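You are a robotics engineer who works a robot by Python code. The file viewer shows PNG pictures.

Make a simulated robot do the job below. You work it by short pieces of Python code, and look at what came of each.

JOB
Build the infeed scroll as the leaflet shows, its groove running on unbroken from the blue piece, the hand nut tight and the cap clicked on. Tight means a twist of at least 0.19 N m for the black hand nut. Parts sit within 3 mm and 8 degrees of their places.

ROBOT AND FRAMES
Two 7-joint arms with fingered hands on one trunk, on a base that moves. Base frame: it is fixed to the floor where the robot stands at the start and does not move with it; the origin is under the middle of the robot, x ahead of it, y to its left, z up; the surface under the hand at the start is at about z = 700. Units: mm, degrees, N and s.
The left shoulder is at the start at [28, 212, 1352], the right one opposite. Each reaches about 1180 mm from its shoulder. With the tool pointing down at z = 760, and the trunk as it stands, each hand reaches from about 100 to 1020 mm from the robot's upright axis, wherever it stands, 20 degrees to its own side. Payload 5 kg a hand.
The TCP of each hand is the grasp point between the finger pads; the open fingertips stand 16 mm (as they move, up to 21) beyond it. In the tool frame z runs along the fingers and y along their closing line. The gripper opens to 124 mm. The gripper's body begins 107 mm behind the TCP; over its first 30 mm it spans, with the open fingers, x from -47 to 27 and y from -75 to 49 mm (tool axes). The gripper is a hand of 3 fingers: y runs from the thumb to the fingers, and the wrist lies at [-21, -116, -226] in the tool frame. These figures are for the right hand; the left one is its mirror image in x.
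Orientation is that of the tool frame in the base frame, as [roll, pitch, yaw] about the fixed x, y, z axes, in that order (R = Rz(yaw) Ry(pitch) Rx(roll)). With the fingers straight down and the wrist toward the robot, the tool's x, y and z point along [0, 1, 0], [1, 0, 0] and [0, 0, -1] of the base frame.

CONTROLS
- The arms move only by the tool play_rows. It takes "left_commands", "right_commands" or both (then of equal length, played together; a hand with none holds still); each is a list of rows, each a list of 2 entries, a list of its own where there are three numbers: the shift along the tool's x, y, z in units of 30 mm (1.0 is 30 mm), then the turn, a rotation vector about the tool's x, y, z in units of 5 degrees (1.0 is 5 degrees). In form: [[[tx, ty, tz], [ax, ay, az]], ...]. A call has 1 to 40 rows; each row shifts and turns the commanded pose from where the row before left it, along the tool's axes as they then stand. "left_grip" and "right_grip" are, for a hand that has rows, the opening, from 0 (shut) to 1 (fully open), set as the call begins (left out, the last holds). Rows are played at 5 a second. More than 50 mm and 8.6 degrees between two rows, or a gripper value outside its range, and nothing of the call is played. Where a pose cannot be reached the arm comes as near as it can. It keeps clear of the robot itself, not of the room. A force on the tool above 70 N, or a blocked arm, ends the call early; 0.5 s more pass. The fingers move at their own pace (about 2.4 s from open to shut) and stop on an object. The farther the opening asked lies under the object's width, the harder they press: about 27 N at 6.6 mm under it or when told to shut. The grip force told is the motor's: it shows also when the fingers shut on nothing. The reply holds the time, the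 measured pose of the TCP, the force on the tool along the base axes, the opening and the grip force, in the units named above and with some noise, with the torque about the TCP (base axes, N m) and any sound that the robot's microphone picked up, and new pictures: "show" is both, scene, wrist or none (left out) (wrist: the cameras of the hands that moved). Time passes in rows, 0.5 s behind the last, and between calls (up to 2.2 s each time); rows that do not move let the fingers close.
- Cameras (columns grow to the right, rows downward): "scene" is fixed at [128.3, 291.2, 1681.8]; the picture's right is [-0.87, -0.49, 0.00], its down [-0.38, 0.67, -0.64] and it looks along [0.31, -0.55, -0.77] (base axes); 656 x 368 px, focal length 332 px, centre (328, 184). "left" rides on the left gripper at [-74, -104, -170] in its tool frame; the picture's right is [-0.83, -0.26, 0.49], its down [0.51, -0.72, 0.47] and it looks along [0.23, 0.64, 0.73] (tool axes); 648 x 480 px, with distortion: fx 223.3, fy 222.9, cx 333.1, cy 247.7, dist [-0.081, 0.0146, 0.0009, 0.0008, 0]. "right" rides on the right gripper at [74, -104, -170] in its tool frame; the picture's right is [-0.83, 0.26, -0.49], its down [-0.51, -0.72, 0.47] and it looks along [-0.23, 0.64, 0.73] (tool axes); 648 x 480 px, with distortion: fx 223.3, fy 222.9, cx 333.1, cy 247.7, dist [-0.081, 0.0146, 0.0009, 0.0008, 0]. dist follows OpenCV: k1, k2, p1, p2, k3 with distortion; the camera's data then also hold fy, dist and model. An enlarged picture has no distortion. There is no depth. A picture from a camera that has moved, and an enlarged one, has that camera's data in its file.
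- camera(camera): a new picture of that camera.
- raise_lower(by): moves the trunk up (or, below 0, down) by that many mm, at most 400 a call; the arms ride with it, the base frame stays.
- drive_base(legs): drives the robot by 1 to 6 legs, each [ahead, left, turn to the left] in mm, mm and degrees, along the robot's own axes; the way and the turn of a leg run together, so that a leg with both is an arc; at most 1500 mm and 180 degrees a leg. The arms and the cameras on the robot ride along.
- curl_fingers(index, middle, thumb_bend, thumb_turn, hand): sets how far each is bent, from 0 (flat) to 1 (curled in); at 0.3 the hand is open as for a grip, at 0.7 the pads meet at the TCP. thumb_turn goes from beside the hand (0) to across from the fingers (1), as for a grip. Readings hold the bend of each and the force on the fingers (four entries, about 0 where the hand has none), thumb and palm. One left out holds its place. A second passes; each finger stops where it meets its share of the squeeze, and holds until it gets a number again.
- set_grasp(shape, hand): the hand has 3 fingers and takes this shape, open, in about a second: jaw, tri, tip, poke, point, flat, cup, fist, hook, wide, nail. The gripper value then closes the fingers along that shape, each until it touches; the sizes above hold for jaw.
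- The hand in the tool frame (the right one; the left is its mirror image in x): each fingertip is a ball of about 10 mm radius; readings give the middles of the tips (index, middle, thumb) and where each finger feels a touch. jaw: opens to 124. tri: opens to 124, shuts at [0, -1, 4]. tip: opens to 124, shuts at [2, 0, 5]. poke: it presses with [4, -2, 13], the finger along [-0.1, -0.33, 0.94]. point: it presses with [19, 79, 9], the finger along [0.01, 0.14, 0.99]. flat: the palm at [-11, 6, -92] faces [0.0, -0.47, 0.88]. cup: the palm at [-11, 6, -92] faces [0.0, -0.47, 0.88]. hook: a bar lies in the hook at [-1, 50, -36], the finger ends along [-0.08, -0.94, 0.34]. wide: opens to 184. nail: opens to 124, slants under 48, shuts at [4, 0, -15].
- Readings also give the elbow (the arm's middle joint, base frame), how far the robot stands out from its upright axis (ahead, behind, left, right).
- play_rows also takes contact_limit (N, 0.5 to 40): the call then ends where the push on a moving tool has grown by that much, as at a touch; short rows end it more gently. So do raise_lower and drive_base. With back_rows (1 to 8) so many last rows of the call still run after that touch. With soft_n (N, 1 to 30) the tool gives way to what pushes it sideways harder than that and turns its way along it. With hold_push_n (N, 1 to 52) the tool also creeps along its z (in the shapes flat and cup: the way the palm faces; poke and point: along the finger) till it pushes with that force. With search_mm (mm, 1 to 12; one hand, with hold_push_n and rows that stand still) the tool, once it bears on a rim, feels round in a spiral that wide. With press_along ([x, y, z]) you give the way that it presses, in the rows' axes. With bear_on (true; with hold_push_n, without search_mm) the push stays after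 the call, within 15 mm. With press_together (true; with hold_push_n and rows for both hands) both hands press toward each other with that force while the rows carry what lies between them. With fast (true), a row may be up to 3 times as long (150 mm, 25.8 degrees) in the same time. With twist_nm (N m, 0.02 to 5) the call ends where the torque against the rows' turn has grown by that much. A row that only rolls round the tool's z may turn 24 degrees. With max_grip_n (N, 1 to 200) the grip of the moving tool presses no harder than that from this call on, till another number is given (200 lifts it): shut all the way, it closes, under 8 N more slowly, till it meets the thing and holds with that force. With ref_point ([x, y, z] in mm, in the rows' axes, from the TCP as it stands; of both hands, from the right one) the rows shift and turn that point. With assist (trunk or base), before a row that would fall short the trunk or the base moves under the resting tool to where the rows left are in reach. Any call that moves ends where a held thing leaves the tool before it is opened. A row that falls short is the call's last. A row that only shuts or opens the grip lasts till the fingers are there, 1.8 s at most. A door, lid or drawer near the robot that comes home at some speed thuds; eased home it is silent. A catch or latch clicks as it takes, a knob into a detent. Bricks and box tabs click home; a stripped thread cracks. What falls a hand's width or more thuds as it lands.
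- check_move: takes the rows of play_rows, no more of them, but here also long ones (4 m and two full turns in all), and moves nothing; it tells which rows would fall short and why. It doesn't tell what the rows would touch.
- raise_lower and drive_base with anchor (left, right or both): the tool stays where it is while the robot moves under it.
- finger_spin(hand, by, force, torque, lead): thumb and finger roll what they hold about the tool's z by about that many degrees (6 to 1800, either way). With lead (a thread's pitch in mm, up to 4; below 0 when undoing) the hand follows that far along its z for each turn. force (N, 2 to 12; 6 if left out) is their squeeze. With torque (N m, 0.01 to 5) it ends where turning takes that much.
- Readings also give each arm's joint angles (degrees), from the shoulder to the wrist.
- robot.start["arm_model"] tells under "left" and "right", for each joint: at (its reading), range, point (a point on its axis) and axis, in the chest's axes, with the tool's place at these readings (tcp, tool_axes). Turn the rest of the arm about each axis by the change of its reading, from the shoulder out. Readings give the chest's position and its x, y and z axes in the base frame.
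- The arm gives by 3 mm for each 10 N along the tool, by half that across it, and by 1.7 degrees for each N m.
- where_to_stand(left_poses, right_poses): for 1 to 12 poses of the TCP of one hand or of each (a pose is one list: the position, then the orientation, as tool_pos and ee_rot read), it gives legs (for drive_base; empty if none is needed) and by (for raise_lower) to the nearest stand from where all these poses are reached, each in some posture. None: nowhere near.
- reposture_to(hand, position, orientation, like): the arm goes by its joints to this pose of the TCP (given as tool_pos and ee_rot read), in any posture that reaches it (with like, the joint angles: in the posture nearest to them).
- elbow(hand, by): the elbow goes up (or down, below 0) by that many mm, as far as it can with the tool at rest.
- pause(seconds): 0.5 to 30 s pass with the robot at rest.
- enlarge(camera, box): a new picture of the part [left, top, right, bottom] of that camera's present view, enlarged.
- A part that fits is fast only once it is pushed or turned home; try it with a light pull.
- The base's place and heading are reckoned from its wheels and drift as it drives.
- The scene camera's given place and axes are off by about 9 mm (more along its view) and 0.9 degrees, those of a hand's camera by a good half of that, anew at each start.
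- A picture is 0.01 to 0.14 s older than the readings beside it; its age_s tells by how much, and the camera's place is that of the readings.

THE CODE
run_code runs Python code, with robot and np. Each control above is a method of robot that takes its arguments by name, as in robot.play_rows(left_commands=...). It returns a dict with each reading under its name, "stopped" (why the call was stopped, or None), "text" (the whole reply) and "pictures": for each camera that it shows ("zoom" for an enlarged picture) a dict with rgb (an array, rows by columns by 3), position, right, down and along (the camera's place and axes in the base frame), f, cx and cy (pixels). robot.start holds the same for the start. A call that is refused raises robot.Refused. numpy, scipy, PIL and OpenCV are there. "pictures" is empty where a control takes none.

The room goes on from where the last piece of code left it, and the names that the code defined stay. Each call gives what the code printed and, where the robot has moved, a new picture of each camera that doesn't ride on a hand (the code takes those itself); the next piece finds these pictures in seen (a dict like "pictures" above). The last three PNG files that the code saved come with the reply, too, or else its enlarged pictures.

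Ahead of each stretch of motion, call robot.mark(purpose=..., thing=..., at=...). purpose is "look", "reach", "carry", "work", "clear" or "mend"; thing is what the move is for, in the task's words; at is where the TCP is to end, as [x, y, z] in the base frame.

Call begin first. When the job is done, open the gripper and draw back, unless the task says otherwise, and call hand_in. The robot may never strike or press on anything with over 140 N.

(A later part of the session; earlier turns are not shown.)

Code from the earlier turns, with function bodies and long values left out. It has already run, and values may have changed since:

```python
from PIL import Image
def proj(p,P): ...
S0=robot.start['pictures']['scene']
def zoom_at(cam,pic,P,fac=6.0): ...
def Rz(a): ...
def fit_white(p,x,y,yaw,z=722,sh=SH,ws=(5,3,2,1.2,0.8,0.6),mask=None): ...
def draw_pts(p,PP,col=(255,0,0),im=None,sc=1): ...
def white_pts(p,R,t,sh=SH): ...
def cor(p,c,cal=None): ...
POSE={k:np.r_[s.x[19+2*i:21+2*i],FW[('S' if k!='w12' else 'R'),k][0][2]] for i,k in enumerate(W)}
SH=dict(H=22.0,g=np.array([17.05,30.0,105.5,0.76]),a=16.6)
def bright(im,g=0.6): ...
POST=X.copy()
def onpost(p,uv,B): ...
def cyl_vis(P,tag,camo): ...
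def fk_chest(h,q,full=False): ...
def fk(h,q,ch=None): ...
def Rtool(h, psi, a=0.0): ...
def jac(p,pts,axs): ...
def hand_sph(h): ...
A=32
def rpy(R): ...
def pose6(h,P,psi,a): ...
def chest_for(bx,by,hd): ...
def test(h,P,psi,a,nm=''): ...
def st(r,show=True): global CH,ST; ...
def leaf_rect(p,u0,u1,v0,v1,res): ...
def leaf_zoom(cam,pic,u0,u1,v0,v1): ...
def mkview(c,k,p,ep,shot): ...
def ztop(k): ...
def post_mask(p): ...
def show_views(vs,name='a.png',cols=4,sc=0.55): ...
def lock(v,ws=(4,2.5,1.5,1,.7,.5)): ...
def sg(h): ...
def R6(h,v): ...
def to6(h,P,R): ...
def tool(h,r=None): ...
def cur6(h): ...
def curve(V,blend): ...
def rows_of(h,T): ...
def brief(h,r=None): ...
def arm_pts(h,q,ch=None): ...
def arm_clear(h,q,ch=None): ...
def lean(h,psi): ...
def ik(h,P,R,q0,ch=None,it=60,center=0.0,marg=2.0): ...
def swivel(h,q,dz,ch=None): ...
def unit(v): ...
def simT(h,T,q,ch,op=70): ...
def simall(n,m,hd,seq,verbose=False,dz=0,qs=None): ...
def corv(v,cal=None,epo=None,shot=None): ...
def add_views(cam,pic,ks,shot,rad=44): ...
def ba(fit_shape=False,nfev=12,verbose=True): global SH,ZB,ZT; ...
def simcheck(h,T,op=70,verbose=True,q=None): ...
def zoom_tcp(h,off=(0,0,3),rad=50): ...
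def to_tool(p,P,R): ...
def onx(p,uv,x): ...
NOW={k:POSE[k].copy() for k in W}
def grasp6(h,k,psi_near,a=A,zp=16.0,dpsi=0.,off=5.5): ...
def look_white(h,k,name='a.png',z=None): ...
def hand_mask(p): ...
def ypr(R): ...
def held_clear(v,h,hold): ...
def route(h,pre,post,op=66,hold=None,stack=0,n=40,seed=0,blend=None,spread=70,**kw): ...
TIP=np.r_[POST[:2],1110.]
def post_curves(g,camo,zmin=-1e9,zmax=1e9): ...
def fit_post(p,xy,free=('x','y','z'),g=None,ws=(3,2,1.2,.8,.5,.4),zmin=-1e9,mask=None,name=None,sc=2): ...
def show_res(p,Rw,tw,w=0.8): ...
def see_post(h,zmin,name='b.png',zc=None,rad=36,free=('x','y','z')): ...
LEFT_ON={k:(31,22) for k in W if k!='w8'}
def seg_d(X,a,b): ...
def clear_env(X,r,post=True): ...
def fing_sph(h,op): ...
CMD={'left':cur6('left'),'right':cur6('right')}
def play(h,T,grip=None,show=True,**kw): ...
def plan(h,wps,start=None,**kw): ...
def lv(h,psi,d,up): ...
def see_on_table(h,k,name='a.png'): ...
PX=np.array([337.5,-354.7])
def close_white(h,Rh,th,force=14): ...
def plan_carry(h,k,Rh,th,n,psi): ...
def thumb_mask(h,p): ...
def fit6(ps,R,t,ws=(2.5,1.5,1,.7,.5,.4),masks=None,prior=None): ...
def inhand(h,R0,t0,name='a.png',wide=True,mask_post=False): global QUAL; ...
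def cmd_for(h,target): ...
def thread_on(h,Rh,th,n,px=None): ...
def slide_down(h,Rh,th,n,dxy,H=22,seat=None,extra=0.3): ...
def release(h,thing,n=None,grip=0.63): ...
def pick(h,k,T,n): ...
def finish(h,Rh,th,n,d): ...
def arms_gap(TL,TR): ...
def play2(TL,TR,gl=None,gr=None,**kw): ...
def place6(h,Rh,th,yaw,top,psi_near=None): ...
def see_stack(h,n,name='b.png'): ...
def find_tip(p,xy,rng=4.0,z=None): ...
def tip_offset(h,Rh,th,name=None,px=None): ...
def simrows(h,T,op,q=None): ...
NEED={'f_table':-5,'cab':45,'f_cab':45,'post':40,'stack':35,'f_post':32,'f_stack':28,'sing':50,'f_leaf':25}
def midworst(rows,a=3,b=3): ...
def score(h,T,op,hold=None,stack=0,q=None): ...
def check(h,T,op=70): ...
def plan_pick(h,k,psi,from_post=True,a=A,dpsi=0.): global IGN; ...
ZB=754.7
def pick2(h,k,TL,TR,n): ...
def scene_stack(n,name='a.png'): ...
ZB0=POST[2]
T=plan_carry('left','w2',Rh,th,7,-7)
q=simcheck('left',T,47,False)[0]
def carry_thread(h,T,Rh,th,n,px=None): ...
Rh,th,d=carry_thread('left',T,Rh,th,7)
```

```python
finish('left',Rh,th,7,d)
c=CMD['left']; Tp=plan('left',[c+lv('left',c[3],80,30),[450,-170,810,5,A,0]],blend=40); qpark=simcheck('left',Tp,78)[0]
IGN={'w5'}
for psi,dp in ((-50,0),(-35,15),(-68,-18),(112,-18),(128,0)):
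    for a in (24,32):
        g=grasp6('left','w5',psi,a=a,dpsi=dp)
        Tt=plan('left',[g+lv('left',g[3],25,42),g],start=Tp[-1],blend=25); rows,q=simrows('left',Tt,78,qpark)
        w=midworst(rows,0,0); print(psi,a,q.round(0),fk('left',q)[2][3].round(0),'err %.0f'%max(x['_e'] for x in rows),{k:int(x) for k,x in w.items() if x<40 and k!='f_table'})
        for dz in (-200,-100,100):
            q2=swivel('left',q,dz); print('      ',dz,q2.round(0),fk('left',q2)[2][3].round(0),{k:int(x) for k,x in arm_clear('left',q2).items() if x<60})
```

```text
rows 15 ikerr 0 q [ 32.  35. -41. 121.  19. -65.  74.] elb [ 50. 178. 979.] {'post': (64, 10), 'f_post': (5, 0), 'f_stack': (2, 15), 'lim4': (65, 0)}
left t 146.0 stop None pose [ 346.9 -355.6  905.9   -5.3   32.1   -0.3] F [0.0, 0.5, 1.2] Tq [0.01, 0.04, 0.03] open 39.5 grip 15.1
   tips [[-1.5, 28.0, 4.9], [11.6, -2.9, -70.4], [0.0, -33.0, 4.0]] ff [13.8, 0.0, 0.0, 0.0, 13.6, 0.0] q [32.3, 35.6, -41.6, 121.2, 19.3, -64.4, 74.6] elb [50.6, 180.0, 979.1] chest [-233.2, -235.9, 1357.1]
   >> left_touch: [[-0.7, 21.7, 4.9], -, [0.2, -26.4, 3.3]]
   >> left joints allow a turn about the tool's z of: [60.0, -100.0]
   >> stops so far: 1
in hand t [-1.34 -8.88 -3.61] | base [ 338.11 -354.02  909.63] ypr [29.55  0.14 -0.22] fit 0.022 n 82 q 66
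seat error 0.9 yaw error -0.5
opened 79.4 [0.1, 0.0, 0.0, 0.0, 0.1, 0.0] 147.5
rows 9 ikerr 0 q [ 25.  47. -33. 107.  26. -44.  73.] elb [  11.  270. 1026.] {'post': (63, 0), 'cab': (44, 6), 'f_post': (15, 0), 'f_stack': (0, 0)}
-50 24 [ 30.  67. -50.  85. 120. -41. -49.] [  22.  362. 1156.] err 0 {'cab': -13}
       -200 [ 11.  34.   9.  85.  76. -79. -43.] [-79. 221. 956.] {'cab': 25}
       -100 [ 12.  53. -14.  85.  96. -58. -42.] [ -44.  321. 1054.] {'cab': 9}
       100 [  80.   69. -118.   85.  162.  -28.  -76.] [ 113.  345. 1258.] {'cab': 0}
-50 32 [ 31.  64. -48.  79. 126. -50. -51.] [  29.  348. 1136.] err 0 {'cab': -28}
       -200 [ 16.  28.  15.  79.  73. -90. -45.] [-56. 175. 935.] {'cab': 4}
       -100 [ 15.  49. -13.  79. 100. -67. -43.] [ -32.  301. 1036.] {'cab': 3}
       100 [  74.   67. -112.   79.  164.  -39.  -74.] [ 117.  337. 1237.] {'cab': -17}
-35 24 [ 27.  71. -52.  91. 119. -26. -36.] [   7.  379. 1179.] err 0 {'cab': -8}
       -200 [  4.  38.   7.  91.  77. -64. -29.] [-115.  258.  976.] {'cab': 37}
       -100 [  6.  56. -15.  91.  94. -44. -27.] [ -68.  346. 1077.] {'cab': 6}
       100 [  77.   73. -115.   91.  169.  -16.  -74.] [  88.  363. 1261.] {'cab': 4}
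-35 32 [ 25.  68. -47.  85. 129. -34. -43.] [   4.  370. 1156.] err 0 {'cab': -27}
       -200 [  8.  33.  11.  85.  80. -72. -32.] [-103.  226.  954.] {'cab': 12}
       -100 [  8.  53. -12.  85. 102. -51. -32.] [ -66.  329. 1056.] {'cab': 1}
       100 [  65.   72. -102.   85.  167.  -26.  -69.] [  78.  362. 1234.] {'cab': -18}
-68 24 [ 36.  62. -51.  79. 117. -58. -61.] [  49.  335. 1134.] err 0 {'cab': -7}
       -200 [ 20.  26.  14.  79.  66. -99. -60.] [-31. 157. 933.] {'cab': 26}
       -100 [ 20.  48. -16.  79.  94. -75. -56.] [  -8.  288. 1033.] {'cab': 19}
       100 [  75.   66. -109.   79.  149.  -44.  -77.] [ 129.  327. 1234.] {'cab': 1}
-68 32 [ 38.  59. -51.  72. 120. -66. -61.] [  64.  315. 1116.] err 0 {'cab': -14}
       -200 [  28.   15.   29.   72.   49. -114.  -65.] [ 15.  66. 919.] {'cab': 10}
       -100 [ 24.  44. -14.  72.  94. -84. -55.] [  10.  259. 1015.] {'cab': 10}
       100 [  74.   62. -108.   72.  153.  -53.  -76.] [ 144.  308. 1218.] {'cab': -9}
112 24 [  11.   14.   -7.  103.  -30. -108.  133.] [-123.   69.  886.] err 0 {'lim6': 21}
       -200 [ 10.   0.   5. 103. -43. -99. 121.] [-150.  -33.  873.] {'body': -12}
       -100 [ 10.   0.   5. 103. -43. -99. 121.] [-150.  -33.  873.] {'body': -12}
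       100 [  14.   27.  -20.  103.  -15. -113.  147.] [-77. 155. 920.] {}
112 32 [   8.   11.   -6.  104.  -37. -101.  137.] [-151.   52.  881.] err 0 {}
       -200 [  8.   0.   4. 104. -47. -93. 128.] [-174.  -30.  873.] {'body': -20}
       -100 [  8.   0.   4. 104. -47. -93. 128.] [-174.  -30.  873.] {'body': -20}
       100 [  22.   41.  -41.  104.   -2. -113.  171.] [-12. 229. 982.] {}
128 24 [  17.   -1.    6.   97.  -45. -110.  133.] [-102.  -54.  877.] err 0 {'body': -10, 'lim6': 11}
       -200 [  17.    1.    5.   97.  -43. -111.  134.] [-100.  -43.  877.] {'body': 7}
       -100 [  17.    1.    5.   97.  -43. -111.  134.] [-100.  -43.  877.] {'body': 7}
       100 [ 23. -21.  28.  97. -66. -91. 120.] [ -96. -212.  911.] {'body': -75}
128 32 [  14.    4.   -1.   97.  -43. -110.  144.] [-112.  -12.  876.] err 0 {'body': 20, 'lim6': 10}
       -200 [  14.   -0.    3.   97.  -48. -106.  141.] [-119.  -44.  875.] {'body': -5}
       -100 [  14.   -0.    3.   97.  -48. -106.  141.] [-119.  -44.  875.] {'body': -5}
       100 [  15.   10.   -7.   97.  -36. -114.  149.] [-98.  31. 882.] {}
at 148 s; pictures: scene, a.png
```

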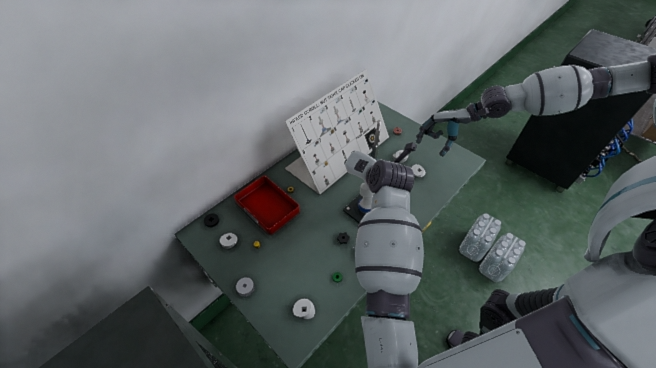

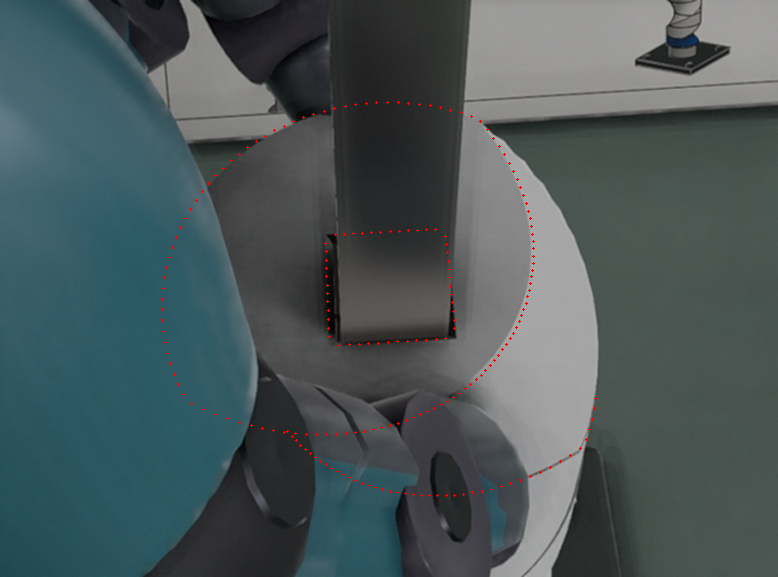

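```python
c=CMD['left']; IGN={'w5'}
g5=grasp6('left','w5',115,a=32,dpsi=-13); print(g5)
TLfull=route('left',[c+lv('left',c[3],80,30)],[g5+lv('left',g5[3],36,42),g5+[0,0,1,0,0,0]],op=78,blend=[30,400,25],eout=5,n=60); check('left',TLfull,78); print(TLfull.round(0))
TR=plan_pick('right','w10',-15,from_post=False); print(TR.round(0))
```

```text
[347.06  47.79 719.46 116.36  32.     0.  ]
route cost 23.6 [-14.16  33.44 -64.91   0.37]
rows 22 ikerr 0 q [  10.   11.   -7.  102.  -37. -105.  140.] elb [-135.   48.  881.] {'post': (63, 0), 'cab': (41, 5), 'body': (62, 19), 'f_post': (15, 0), 'f_table': (4, 22), 'f_stack': (0, 0), 'lim6': (29, 19)}
  mid-way {'cab': 41, 'f_table': 33, 'lim6': 29}
every row is in reach
[[ 346. -355.  905.   -5.   32.   -0.]
 [ 347. -345.  909.   -5.   32.   -0.]
 [ 350. -315.  921.   -5.   32.   -0.]
 [ 352. -273.  929.   -4.   32.   -0.]
 [ 347. -238.  905.    4.   32.   -0.]
 [ 341. -205.  878.   12.   32.   -0.]
 [ 335. -173.  852.   19.   32.   -0.]
 [ 330. -145.  831.   27.   32.   -0.]
 [ 327. -120.  814.   35.   32.   -0.]
 [ 324.  -99.  801.   43.   32.   -0.]
 [ 322.  -80.  791.   50.   32.   -0.]
 [ 320.  -64.  783.   58.   32.   -0.]
 [ 319.  -49.  778.   66.   32.   -0.]
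 [ 318.  -35.  774.   74.   32.   -0.]
 [ 317.  -23.  771.   81.   32.   -0.]
 [ 317.  -11.  769.   89.   32.   -0.]
 [ 316.    1.  767.   97.   32.   -0.]
 [ 316.   13.  765.  105.   32.   -0.]
 [ 315.   24.  763.  112.   32.   -0.]
 [ 324.   36.  750.  116.   32.   -0.]
 [ 337.   43.  734.  116.   32.    0.]
 [ 344.   47.  724.  116.   32.    0.]
 [ 347.   48.  720.  116.   32.    0.]]
grasp [ 238.05 -612.71  719.46  -13.43   32.      0.  ]
route cost 7.5 [ 17.59  -8.67 -26.51   0.59]
rows 6 ikerr 0 q [ 21.  57. -43. 101.  50. -22.  44.] elb [-295. -838. 1077.] {'f_table': (4, 6), 'f_w11': (3, 6)}
  mid-way {'f_table': 34, 'f_w11': 18}
every row is in reach
[[ 226. -662.  810.  -13.   32.   -0.]
 [ 230. -662.  799.  -13.   32.   -0.]
 [ 240. -661.  767.  -13.   32.   -0.]
 [ 232. -639.  751.  -13.   32.   -0.]
 [ 235. -624.  734.  -13.   32.    0.]
 [ 237. -616.  724.  -13.   32.    0.]
 [ 238. -613.  720.  -13.   32.    0.]]
at 148 s; pictures: scene
```

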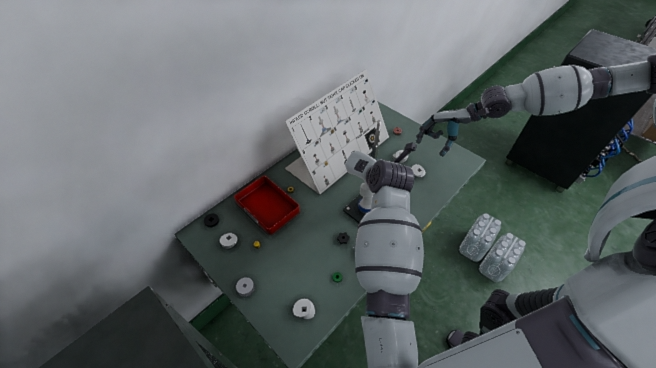

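```python
c=CMD['left']; IGN=set()
TL=plan('left',[c+lv('left',c[3],80,30),[335,-140,850,35,32,0],g5+lv('left',g5[3],42,55)],blend=[30,300]); check('left',TL,78)
IGN={'w10'}; g=grasp6('right','w10',-15); g[:2]-=1.5*np.array([np.cos(np.radians(g[3])),np.sin(np.radians(g[3]))])
TR=plan('right',[g+lv('right',g[3],30,42),g+[0,0,1,0,0,0]],blend=25,eout=5,n=9); check('right',TR,71); print(min(arms_gap(TL,TR)))
TR=np.vstack([TR[:1]]*(len(TL)-len(TR))+[TR])
robot.mark(purpose='reach',thing='white scroll piece 8',at=TR[-1][:3].tolist())
r=play2(TL,TR,gr=0.57); assert not r['stopped']
Rh,th=see_on_table('right','w10','b.png'); assert QUAL>45
P,R=tool('right'); assert np.linalg.norm((R@th+P)[:2]-NOW['w10'][:2])<6
Rh,th=close_white('right',Rh,th)
T=plan_carry('right','w10',Rh,th,8,83); print(T.round(0))
Td=plan('right',[T[-1]+[0,0,-214,0,0,0]],start=T[-1]); print(min(arms_gap(CMD['left'][None],np.vstack([T,Td]))))
q=simcheck('right',T,47,False)[0]; simcheck('right',Td,47,q=q)
```

```text
rows 20 ikerr 0 q [   7.   12.   -9.  112.  -38. -113.  138.] elb [-154.   59.  882.] {'post': (63, 0), 'cab': (46, 5), 'body': (69, 20), 'f_post': (15, 0), 'f_table': (58, 20), 'f_stack': (0, 0), 'lim6': (10, 19)}
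  mid-way {'cab': 46, 'lim6': 25}
every row is in reach
rows 9 ikerr 0 q [ 21.  57. -43. 102.  50. -22.  44.] elb [-296. -838. 1078.] {'f_table': (4, 9), 'f_w11': (7, 9)}
  mid-way {'f_table': 17, 'f_w11': 14}
every row is in reach
305
left t 152.0 stop None pose [308.5  28.6 773.5 116.6  31.9   0. ] F [-0.6, 0.5, 0.3] Tq [-0.02, 0.02, -0.01] open 79.7 grip 0.0
   tips [[0.6, 48.6, 5.6], [11.9, -4.7, -56.9], [-0.3, -50.1, 3.1]] ff [0.0, 0.0, 0.0, 0.0, 0.0, 0.0] q [6.6, 8.1, -6.5, 112.2, -41.9, -110.5, 134.9] elb [-166.7, 32.9, 875.1] chest [-233.3, -235.6, 1357.2]
   >> left joints allow a turn about the tool's z of: [360.0, -90.0]
   >> right joints allow a turn about the tool's z of: [150.0, -10.0]
   >> stops so far: 1
right t 152.0 stop None pose [ 236.4 -612.2  720.3  -13.4   32.1   -0.1] F [0.4, -0.1, 0.3] Tq [-0.04, 0.01, 0.0] open 70.4 grip 0.1
   tips [[-0.1, 44.6, 4.8], [-13.0, -4.4, -56.4], [0.5, -45.9, 3.6]] ff [0.1, 0.0, 0.0, 0.0, 0.1, 0.0] q [20.8, 57.0, -42.9, 101.6, 50.1, -21.9, 43.8] elb [-294.6, -836.4, 1075.7] chest [-233.3, -235.6, 1357.2]
   >> left joints allow a turn about the tool's z of: [360.0, -90.0]
   >> right joints allow a turn about the tool's z of: [150.0, -10.0]
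   >> stops so far: 1
in hand t [ 0.83 -3.86 -3.32] | base [ 232.39 -612.33  723.55] ypr [22.42 -0.21 -0.06] fit 0.018 n 112 q 97
   off by [-0.6  -2.12  0.85] -0.14700268293177032
type A correction [ 3.34 -1.64 -0.29]
right t 153.8 stop None pose [ 240.  -614.3  719.9  -13.4   32.1   -0.1] F [-0.3, 0.6, 1.1] Tq [0.0, 0.04, 0.04] open 42.6 grip 14.2
   tips [[2.1, 28.7, 5.0], [-12.7, -5.2, -62.3], [0.0, -33.5, 3.9]] ff [12.2, 0.0, 0.0, 0.1, 12.0, 0.0] q [21.4, 56.9, -43.3, 101.2, 50.7, -21.9, 43.3] elb [-294.5, -839.3, 1074.2] chest [-233.2, -235.9, 1357.2]
   >> left_mean force: [0.05, 0.11, -0.08]
   >> right_mean force: [-0.05, 0.19, -0.19]
   >> right_touch: [[1.6, 21.0, 4.3], -, [1.1, -26.7, 3.9]]
   >> right joints allow a turn about the tool's z of: [150.0, -10.0]
   >> stops so far: 1
in hand t [ 3.38 -7.54 -2.85] | base [ 232.97 -611.23  724.1 ] ypr [22.63 -0.62  0.1 ] fit 0.016 n 103 q 88
hover [ 339.64 -347.37 1138.05   83.9    31.65    0.42]
route cost 19.9 [-51.8   98.97 218.13   1.09]
rows 18 ikerr 0 q [ 80.  23. -58.  84. 113. -97. -25.] elb [ 106. -705. 1195.] {'f_post': (18, 18), 'f_table': (3, 0), 'f_w11': (14, 0)}
  mid-way {'f_post': 32}
every row is in reach
held clearance 19.277422041038562
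[[ 240. -614.  720.  -13.   32.   -0.]
 [ 240. -614.  731.  -13.   32.   -0.]
 [ 240. -611.  764.  -12.   32.   -0.]
 [ 241. -595.  801.   -5.   32.   -0.]
 [ 242. -578.  834.    3.   32.    0.]
 [ 243. -560.  868.   11.   32.    0.]
 [ 244. -543.  901.   19.   32.    0.]
 [ 245. -525.  934.   27.   32.    0.]
 [ 245. -508.  968.   35.   32.    0.]
 [ 247. -490. 1001.   42.   32.    0.]
 [ 249. -472. 1034.   50.   32.    0.]
 [ 252. -455. 1067.   58.   32.    0.]
 [ 258. -436. 1099.   66.   32.    0.]
 [ 267. -417. 1131.   74.   32.    0.]
 [ 287. -397. 1160.   82.   32.    0.]
 [ 328. -386. 1160.   84.   32.    0.]
 [ 355. -370. 1148.   84.   32.    0.]
 [ 344. -353. 1140.   84.   32.    0.]
 [ 340. -347. 1138.   84.   32.    0.]]
114
rows 8 ikerr 0 q [ 69.  22. -64.  76. 104. -89. -41.] elb [  73. -684. 1109.] {'post': (61, 7), 'f_post': (6, 2), 'f_stack': (0, 8)}
at 154 s; pictures: scene, b.png
```

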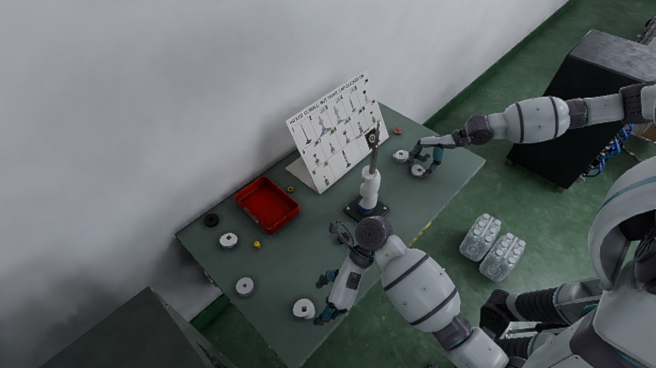

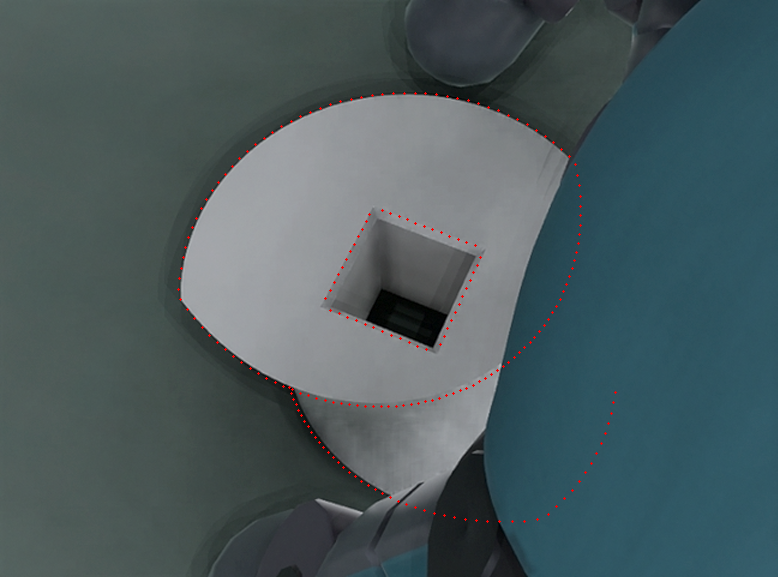

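```python
def plen(T): return np.linalg.norm(np.diff(T[:,:3],axis=0),axis=1).sum()
def plan_over(h,hov,hold,op,up=45):
    c=CMD[h]; cands=[]; d0=unit(np.r_[(c-hov)[:2],0]); ln=lean(h,hov[3])
    for w in (0,0.35,0.7):
        for dist,dz in ((42,14),(60,20)):
            pre=hov+np.r_[unit((1-w)*d0+w*ln+1e-6)*dist+[0,0,dz],0,0,0]
            for bulge in (0,60):
              for fr in (0.55,0.8):
                m=c+(pre-c)*fr; m[:3]=(c[:3]+pre[:3])/2+unit((1-w)*d0+w*ln+1e-6)*bulge+[0,0,110]
                T=plan(h,[c+[0,0,up,0,0,0],m,pre,hov],blend=[30,400,40]); cands.append((score(h,T,op,hold)+plen(T)/60,len(cands),T))
    cands.sort(key=lambda x:x[:2]); print('cost %.1f len %.0f'%(cands[0][0],plen(cands[0][2])))
    T=cands[0][2]; check(h,T,op); print('held clearance %.0f'%min(held_clear(v,h,hold)['held'] for v in T[:-2])); return T
def plan_carry(h,k,Rh,th,n,psi):
    LEFT_ON.pop(k,None)
    hov=place6(h,Rh,th,120.2+90*n,np.r_[PX+[0.8,-1],TIP[2]+22+9],psi); print('hover',hov)
    return plan_over(h,hov,(th,31,22),47)
T=plan_carry('right','w10',Rh,th,8,83); print(T.round(0)); gap=min(arms_gap(CMD['left'][None],T)); print(gap)
assert gap>60 and min(held_clear(v,'right',(th,31,22))['held'] for v in T[:-2])>12 and midworst(simrows('right',T,47)[0])['f_post']>24
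Rh,th,d=carry_thread('right',T,Rh,th,8)
```

```text
hover [ 340.44 -348.37 1138.05   83.9    31.65    0.42]
cost 29.1 len 595
rows 18 ikerr 0 q [ 80.  23. -58.  84. 112. -97. -25.] elb [ 106. -704. 1193.] {'f_post': (19, 18), 'f_table': (3, 0), 'f_w11': (14, 0)}
  mid-way {'f_post': 44}
every row is in reach
held clearance 18
[[ 240. -614.  720.  -13.   32.   -0.]
 [ 240. -614.  731.  -13.   32.   -0.]
 [ 242. -613.  762.  -13.   32.   -0.]
 [ 256. -603.  801.   -7.   32.   -0.]
 [ 272. -592.  838.    0.   32.    0.]
 [ 289. -581.  875.    7.   32.    0.]
 [ 306. -569.  912.   14.   32.    0.]
 [ 322. -557.  949.   21.   32.    0.]
 [ 337. -542.  984.   29.   32.    0.]
 [ 350. -526. 1017.   36.   32.    0.]
 [ 362. -507. 1046.   44.   32.    0.]
 [ 371. -487. 1073.   51.   32.    0.]
 [ 378. -464. 1095.   59.   32.    0.]
 [ 382. -439. 1114.   66.   32.    0.]
 [ 386. -414. 1133.   74.   32.    0.]
 [ 387. -386. 1150.   81.   32.    0.]
 [ 363. -362. 1147.   84.   32.    0.]
 [ 346. -352. 1140.   84.   32.    0.]
 [ 340. -348. 1138.   84.   32.    0.]]
188
right t 157.9 stop None pose [ 340.6 -348.  1136.9   84.    31.6    0.4] F [-0.1, -0.2, -0.3] Tq [0.0, 0.0, -0.01] open 40.4 grip 14.4
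   tips [[0.6, 30.2, 4.7], [-12.4, -2.1, -71.2], [-0.2, -32.7, 4.2]] ff [12.6, 0.1, 0.1, 0.0, 12.5, 0.0] q [79.0, 22.6, -56.1, 84.2, 110.8, -98.4, -24.8] elb [106.1, -701.5, 1182.9] chest [-232.6, -235.7, 1356.7]
   >> right_touch: [[1.2, 23.6, 4.3], -, [1.1, -25.5, 3.2]]
   >> right joints allow a turn about the tool's z of: [210.0, -70.0]
   >> stops so far: 1
in hand t [-1.56 -5.13 -0.47] | base [ 341.65 -353.26 1136.51] ypr [120.12   0.75  -1.32] fit 0.031 n 92 q 69
stack top seen at (array([ 340.77, -357.22,  750.13]), 0.06205400521348166, 162)
aim [ 340.31 -356.94]
correction [-1.34 -3.68  0.81 -0.04  1.51  0.21]
right t 160.4 stop None pose [ 340.  -351.  1091.    83.8   33.2    0.8] F [-0.5, 0.6, 0.0] Tq [0.0, -0.01, -0.01] open 40.4 grip 14.4
   tips [[0.6, 30.2, 4.7], [-12.4, -2.1, -71.2], [-0.2, -32.7, 4.2]] ff [12.8, 0.0, 0.0, 0.0, 12.5, 0.0] q [76.1, 22.5, -57.0, 82.7, 109.1, -98.0, -27.3] elb [97.3, -698.3, 1164.5] chest [-232.8, -236.0, 1356.7]
   >> right_touch: [[1.6, 23.0, 5.9], -, [1.0, -25.0, 3.1]]
   >> right joints allow a turn about the tool's z of: [210.0, -70.0]
   >> stops so far: 1
in hand t [-0.4  -4.85 -2.74] | base [ 341.34 -355.98 1093.13] ypr [120.15  -0.14  -0.18] fit 0.030 n 75 q 59
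post [ 341.14 -356.02] score 142 post - hole [-0.2  -0.04]
at 160 s; pictures: scene, c.png, a.png, b.png
```

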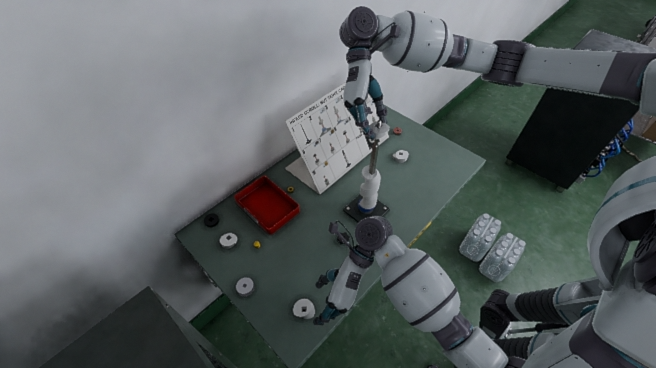

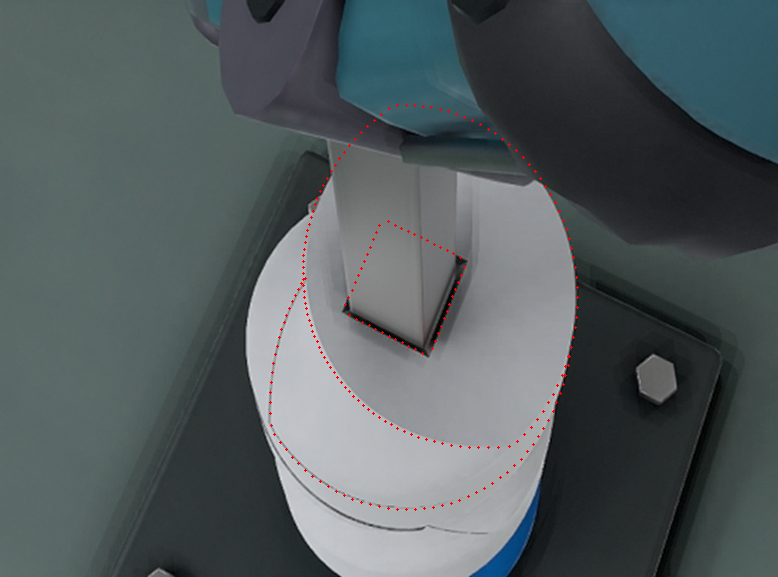

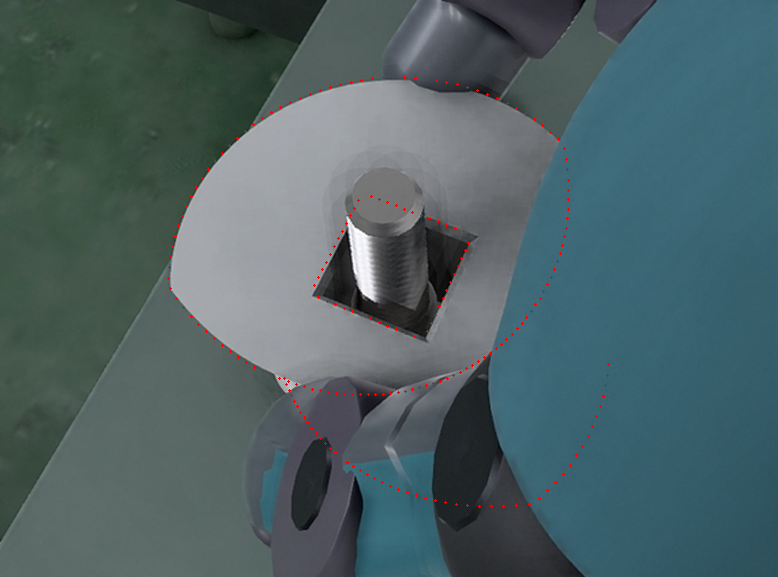

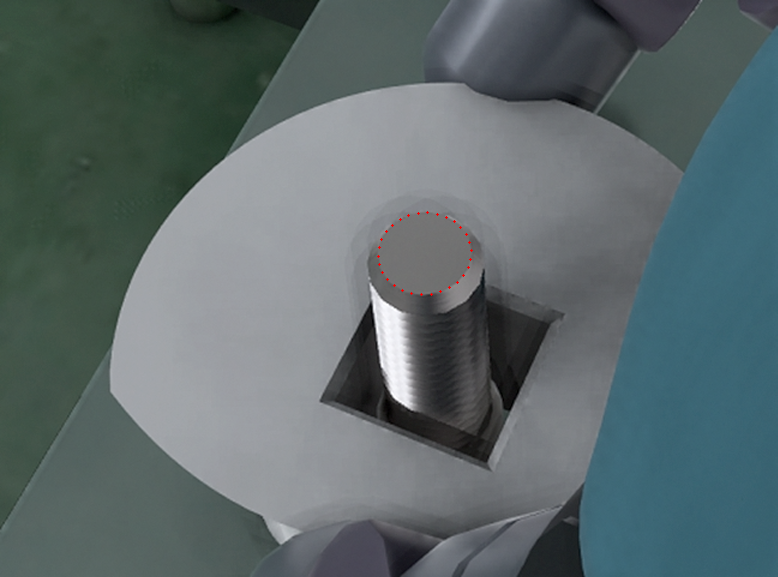

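```python
finish('right',Rh,th,8,d)
def plan_carry(h,k,Rh,th,n,psi):
    LEFT_ON.pop(k,None)
    hov=place6(h,Rh,th,120.2+90*n,np.r_[PX+[0.8,-1],TIP[2]+22+12],psi); print('hover',hov)
    return plan_over(h,hov,(th,31,22),47)
g11=grasp6('right','w11',-66); IGN=set(); c=CMD['right']
TR=route('right',[c+lv('right',c[3],80,30)],[g11+lv('right',g11[3],45,60)],op=78,blend=[30,400],n=30); check('right',TR,78); print(TR.round(0))
IGN={'w5'}; g5=grasp6('left','w5',115,a=32,dpsi=-13)
TL=plan('left',[g5+lv('left',g5[3],20,24),g5+[0,0,2,0,0,0]],blend=25,eout=4,n=6); check('left',TL,78); print(min(arms_gap(TL,TR)))
```

```text
rows 15 ikerr 0 q [ 68.  21. -61.  75. 102. -93. -40.] elb [  72. -677. 1101.] {'post': (66, 13), 'f_post': (10, 0), 'f_stack': (5, 15)}
right t 163.6 stop None pose [ 339.  -349.9  929.4   83.8   33.1    0.7] F [-1.0, 1.8, 1.0] Tq [0.04, 0.02, -0.07] open 40.8 grip 13.7
   tips [[0.6, 30.2, 4.7], [-12.4, -2.1, -71.2], [1.2, -31.4, 1.9]] ff [15.0, 0.0, 0.0, 0.1, 13.0, 0.0] q [68.0, 21.3, -61.5, 75.2, 102.5, -92.2, -39.6] elb [71.1, -677.2, 1099.9] chest [-232.6, -235.7, 1356.3]
   >> right_touch: [[0.8, 23.7, 5.6], -, [0.7, -23.9, 1.7]]
   >> right joints allow a turn about the tool's z of: [230.0, -70.0]
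   >> stops so far: 1
in hand t [ 0.56 -6.59 -4.1 ] | base [ 340.1  -356.6   933.21] ypr [120.22   1.28   1.93] fit 0.013 n 69 q 62
seat error 2.5 yaw error 0.2
opened 75.5 [0.0, 0.1, 0.0, 0.1, 0.0, 0.0] 165.4
route cost 24.4 [0.  0.  0.  0.5]
rows 23 ikerr 0 q [ 11.  41. -23. 113.  -2. -61. 103.] elb [-319. -746.  981.] {'post': (65, 0), 'f_post': (15, 0), 'f_table': (63, 23), 'f_stack': (4, 0)}
  mid-way {'f_stack': 42}
every row is in reach
[[ 339. -351.  929.   84.   33.    1.]
 [ 350. -352.  933.   84.   33.    1.]
 [ 380. -355.  945.   84.   33.    1.]
 [ 415. -366.  955.   81.   33.    1.]
 [ 409. -383.  946.   73.   33.    1.]
 [ 401. -400.  936.   65.   33.    1.]
 [ 394. -416.  927.   57.   33.    1.]
 [ 387. -433.  917.   49.   33.    1.]
 [ 380. -450.  908.   41.   33.    1.]
 [ 373. -466.  898.   34.   33.    0.]
 [ 365. -483.  889.   26.   33.    0.]
 [ 358. -499.  879.   18.   33.    0.]
 [ 351. -516.  870.   10.   33.    0.]
 [ 344. -533.  860.    2.   32.    0.]
 [ 337. -549.  851.   -6.   32.    0.]
 [ 329. -566.  841.  -13.   32.    0.]
 [ 322. -583.  832.  -21.   32.    0.]
 [ 315. -599.  822.  -29.   32.    0.]
 [ 308. -616.  813.  -37.   32.    0.]
 [ 301. -633.  803.  -45.   32.    0.]
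 [ 293. -649.  794.  -53.   32.    0.]
 [ 287. -663.  786.  -59.   32.    0.]
 [ 284. -671.  781.  -63.   32.    0.]
 [ 283. -674.  779.  -64.   32.    0.]]
rows 6 ikerr 0 q [  10.    9.   -5.  102.  -39. -104.  138.] elb [-141.   32.  877.] {'body': (40, 0), 'f_table': (5, 6), 'lim6': (22, 0)}
  mid-way {'body': 45, 'f_table': 24, 'lim6': 43}
every row is in reach
117
at 165 s; pictures: scene, a.png
```

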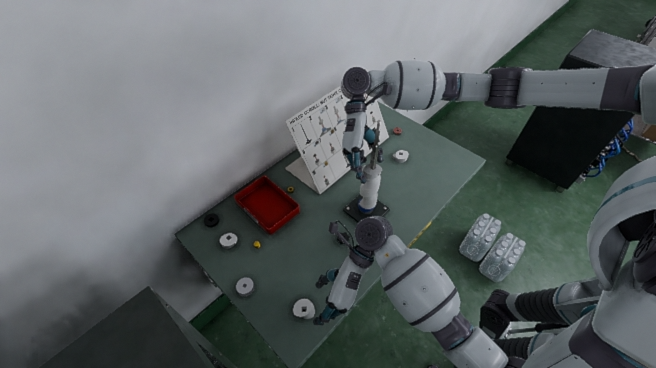

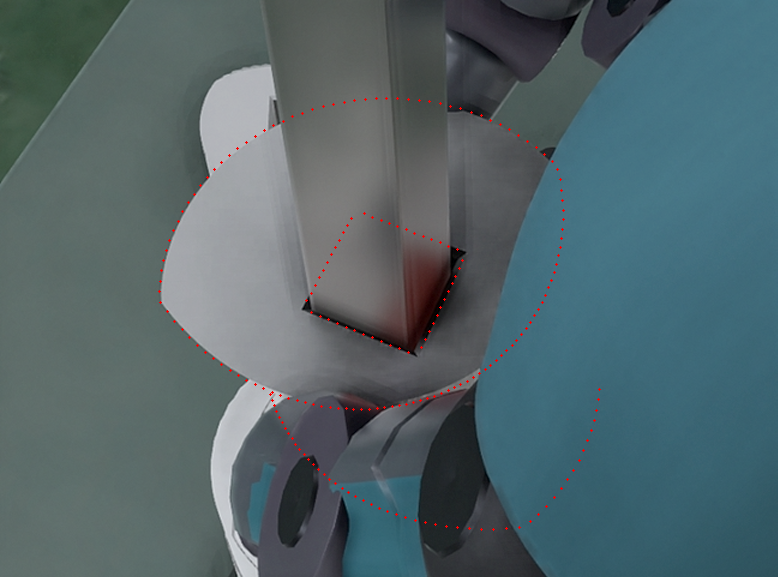

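```python
TL=np.vstack([TL[:1]]*(len(TR)-len(TL))+[TL])
Rh,th=pick2('left','w5',TL,TR,9)
scene_stack(8)
T=plan_carry('left','w5',Rh,th,9,-20); print(T.round(0)); print(min(arms_gap(T,CMD['right'][None])))
q=simcheck('left',T,47,False)[0]; simcheck('left',plan('left',[T[-1]+[0,0,-195,0,0,0]],start=T[-1]),47,q=q)
```

```text
left t 170.5 stop None pose [346.6  48.  722.1 116.5  31.9  -0.1] F [-0.1, -0.3, -0.6] Tq [0.03, 0.01, 0.01] open 79.7 grip 0.1
   tips [[0.6, 48.6, 5.6], [11.9, -4.7, -56.9], [-0.3, -50.1, 3.1]] ff [0.0, 0.0, 0.1, 0.1, 0.0, 0.0] q [9.5, 8.6, -4.6, 102.3, -39.6, -103.9, 138.2] elb [-139.5, 31.1, 878.1] chest [-233.0, -235.9, 1356.8]
   >> left joints allow a turn about the tool's z of: [360.0, -90.0]
   >> right joints allow a turn about the tool's z of: [110.0, -340.0]
   >> stops so far: 1
right t 170.5 stop None pose [ 281.6 -674.8  778.8  -64.3   32.     0.1] F [0.1, -0.2, -0.4] Tq [0.0, -0.04, 0.02] open 75.2 grip 0.1
   tips [[-0.3, 48.5, 5.2], [-12.5, -4.3, -56.9], [-0.4, -49.7, 3.6]] ff [0.0, 0.0, 0.0, 0.0, 0.0, 0.0] q [10.5, 39.9, -21.8, 112.4, -1.9, -60.5, 101.5] elb [-323.8, -734.5, 975.6] chest [-233.0, -235.9, 1356.8]
   >> left joints allow a turn about the tool's z of: [360.0, -90.0]
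   >> right joints allow a turn about the tool's z of: [110.0, -340.0]
   >> stops so far: 1
in hand t [-0.19  5.59 -1.52] | base [343.53  52.72 723.5 ] ypr [-15.08   0.24  -0.03] fit 0.016 n 119 q 93
   off by [-2.21 -0.55  0.8 ] -0.44297553765102293
type B correction [-0.38 -0.1  -2.15]
left t 172.3 stop None pose [346.7  47.7 719.4 116.5  31.9  -0.1] F [-0.3, -1.2, -0.3] Tq [0.02, -0.02, -0.01] open 45.6 grip 14.3
   tips [[-1.7, 30.6, 5.3], [11.9, -4.7, -58.0], [0.2, -33.9, 2.7]] ff [3.3, 0.0, 0.0, 0.0, 3.4, 0.0] q [9.5, 8.5, -4.6, 102.2, -39.7, -103.7, 138.3] elb [-142.3, 30.7, 877.8] chest [-232.9, -236.0, 1356.8]
   >> left_mean force: [0.08, -0.01, 0.09]
   >> left_touch: [[-1.7, 23.4, 3.5], -, [-0.9, -24.9, 4.3]]
   >> right_mean force: [-0.07, -0.1, 0.04]
   >> left joints allow a turn about the tool's z of: [360.0, -90.0]
   >> stops so far: 1
in hand t [-1.14  6.62 -3.64] | base [342.88  53.19 723.1 ] ypr [-15.62  -0.01   0.17] fit 0.017 n 114 q 99
scene: top piece (array([ 337.7 , -356.06,  840.19]), 0.09354419085340429, 138) height/lateral error [ 0.24 -0.21]
hover [ 331.7  -354.6  1141.61  -17.6    31.78    0.04]
cost 36.3 len 643
rows 23 ikerr 0 q [ 50.  33. -30. 130.  47. -87.  65.] elb [ 160.  139. 1043.] {'cab': (29, 16), 'body': (47, 0), 'f_post': (22, 23), 'f_table': (3, 0), 'lim6': (39, 2), 'lim4': (25, 13)}
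  mid-way {'cab': 29, 'lim6': 47, 'lim4': 25}
every row is in reach
held clearance 19
[[ 347.   48.  719.  116.   32.   -0.]
 [ 347.   48.  730.  116.   32.   -0.]
 [ 347.   46.  763.  115.   32.   -0.]
 [ 348.   37.  789.  107.   32.   -0.]
 [ 348.   28.  810.   99.   32.   -0.]
 [ 349.   19.  830.   92.   32.   -0.]
 [ 350.   10.  851.   84.   32.   -0.]
 [ 351.    2.  871.   76.   32.   -0.]
 [ 351.   -7.  892.   68.   32.   -0.]
 [ 352.  -16.  913.   60.   32.   -0.]
 [ 353.  -26.  933.   53.   32.   -0.]
 [ 353.  -37.  954.   45.   32.    0.]
 [ 354.  -50.  976.   37.   32.    0.]
 [ 354.  -66.  997.   29.   32.    0.]
 [ 354.  -84. 1020.   21.   32.    0.]
 [ 354. -106. 1043.   14.   32.    0.]
 [ 353. -135. 1067.    6.   32.    0.]
 [ 351. -172. 1090.   -1.   32.    0.]
 [ 348. -211. 1109.   -6.   32.    0.]
 [ 345. -251. 1127.  -11.   32.    0.]
 [ 343. -291. 1145.  -15.   32.    0.]
 [ 338. -327. 1148.  -17.   32.    0.]
 [ 333. -348. 1144.  -18.   32.    0.]
 [ 332. -355. 1142.  -18.   32.    0.]]
274
rows 7 ikerr 0 q [ 33.  35. -35. 123.  34. -66.  57.] elb [ 57. 175. 982.] {'f_post': (9, 2), 'f_stack': (1, 7), 'lim4': (69, 0)}
at 172 s; pictures: scene, b.png, a.png
```

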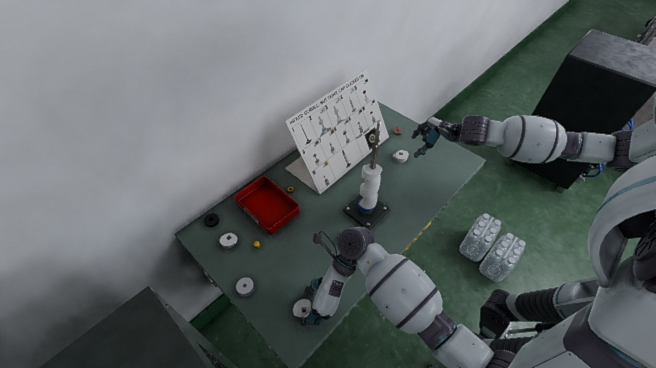

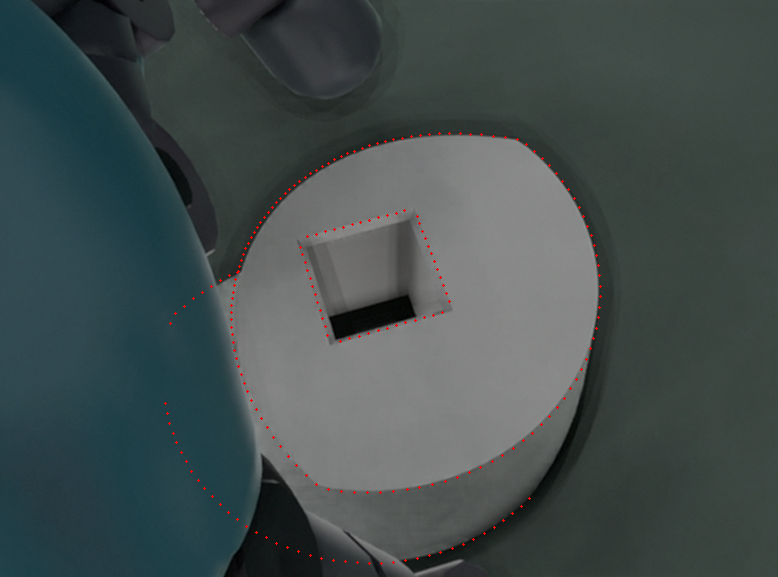

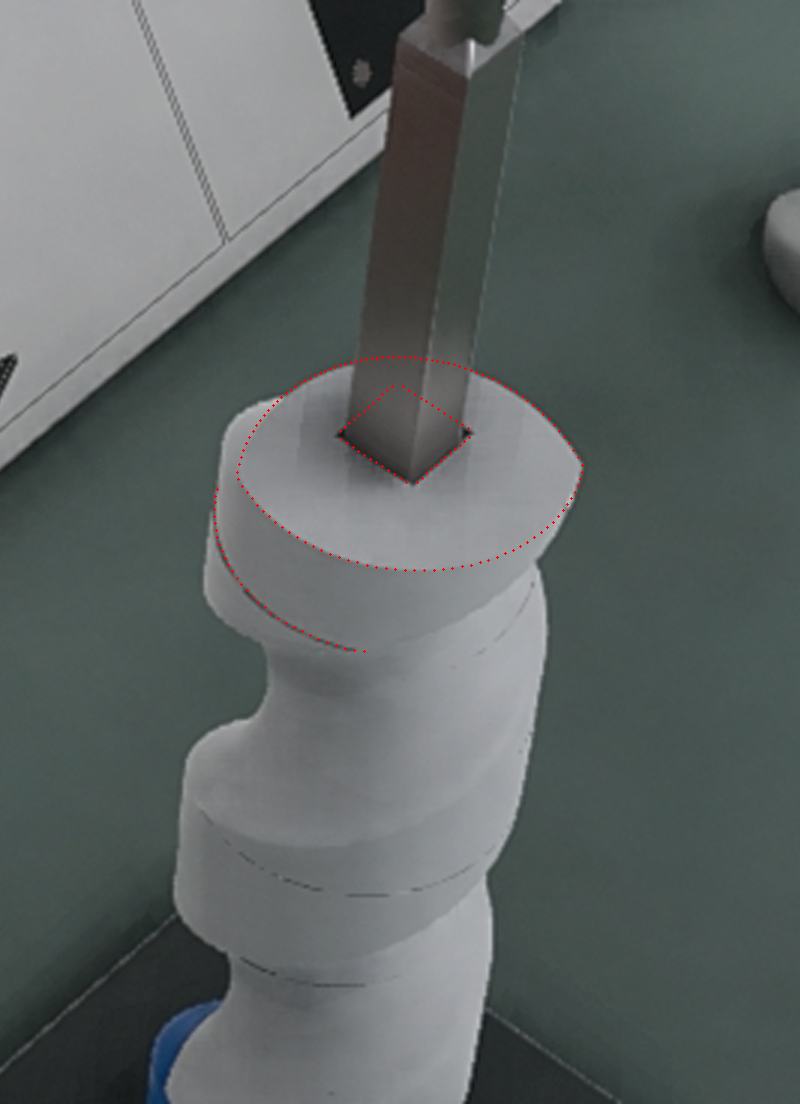

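```python
hov=T[-1].copy(); c=CMD['left']; best=None
for x in (350,400,450):
  for y in (-120,-200):
    for z in (880,950,1020):
      for ps in (50,25):
        Tt=plan('left',[c+[0,0,40,0,0,0],[x,y,z,ps,32,0],hov+[8,50,14,0,0,0],hov],blend=[30,400,40]); w=midworst(simrows('left',Tt,47)[0])
        s=score('left',Tt,47,(th,31,22))+plen(Tt)/60+max(0,42-w['cab'])
        if best is None or s<best[0]: best=(s,Tt,(x,y,z,ps))
T=best[1]; print(best[0],best[2],plen(T)); check('left',T,47)
w=midworst(simrows('left',T,47)[0]); assert w['cab']>30 and w['f_post']>24 and min(held_clear(v,'left',(th,31,22))['held'] for v in T[:-2])>12
Rh,th,d=carry_thread('left',T,Rh,th,9)
```

```text
32.65965797845941 (400, -120, 950, 50) 621.5320705649527
rows 21 ikerr 0 q [ 46.  26. -24. 130.  43. -93.  59.] elb [ 140.   92. 1003.] {'body': (47, 0), 'f_post': (22, 21), 'f_table': (3, 0), 'lim6': (40, 2), 'lim4': (37, 14)}
  mid-way {'lim6': 46, 'lim4': 37}
every row is in reach
left t 177.0 stop None pose [ 330.1 -354.9 1141.1  -17.8   31.7   -0.1] F [-0.5, -0.7, 0.2] Tq [-0.01, 0.01, 0.0] open 43.0 grip 13.9
   tips [[-1.7, 29.4, 5.1], [12.2, -2.7, -71.1], [-1.5, -33.0, 2.9]] ff [11.4, 0.0, 0.0, 0.1, 11.9, 0.0] q [45.9, 26.2, -24.1, 130.4, 43.1, -93.0, 58.8] elb [139.8, 91.8, 1002.9] chest [-233.0, -235.9, 1357.0]
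   >> left_touch: [[-2.9, 23.2, 4.9], -, [-0.3, -24.8, 4.1]]
   >> left joints allow a turn about the tool's z of: [240.0, -100.0]
   >> stops so far: 1
in hand t [-3.76  5.56 -3.36] | base [ 334.95 -357.95 1145.94] ypr [-150.     0.1    0.9] fit 0.027 n 127 q 100
stack top seen at (array([ 339.14, -355.25,  840.45]), 0.02962024264103808, 109)
aim [ 338.93 -355.26]
correction [ 3.92  2.73 -8.56  0.65 -0.53  0.86]
left t 179.8 stop None pose [ 334.  -352.1 1086.8  -17.    31.2    0.6] F [-0.6, -0.9, -0.1] Tq [-0.01, 0.01, 0.02] open 43.0 grip 14.0
   tips [[-1.7, 29.4, 5.1], [12.2, -2.7, -71.1], [-1.5, -33.0, 2.9]] ff [11.4, 0.0, 0.1, 0.0, 11.9, 0.0] q [40.6, 27.3, -25.2, 128.9, 39.8, -87.6, 56.5] elb [106.5, 110.2, 984.5] chest [-233.1, -235.9, 1357.0]
   >> left_touch: [[-2.6, 23.2, 4.0], -, [-1.4, -25.4, 4.4]]
   >> left joints allow a turn about the tool's z of: [230.0, -100.0]
   >> stops so far: 1
in hand t [-3.63  6.54 -2.17] | base [ 339.68 -355.95 1090.48] ypr [-149.4     0.06    0.23] fit 0.024 n 86 q 69
post [ 339.   -355.75] score 139 post - hole [-0.68  0.2 ]
at 180 s; pictures: scene, c.png, a.png, b.png
```

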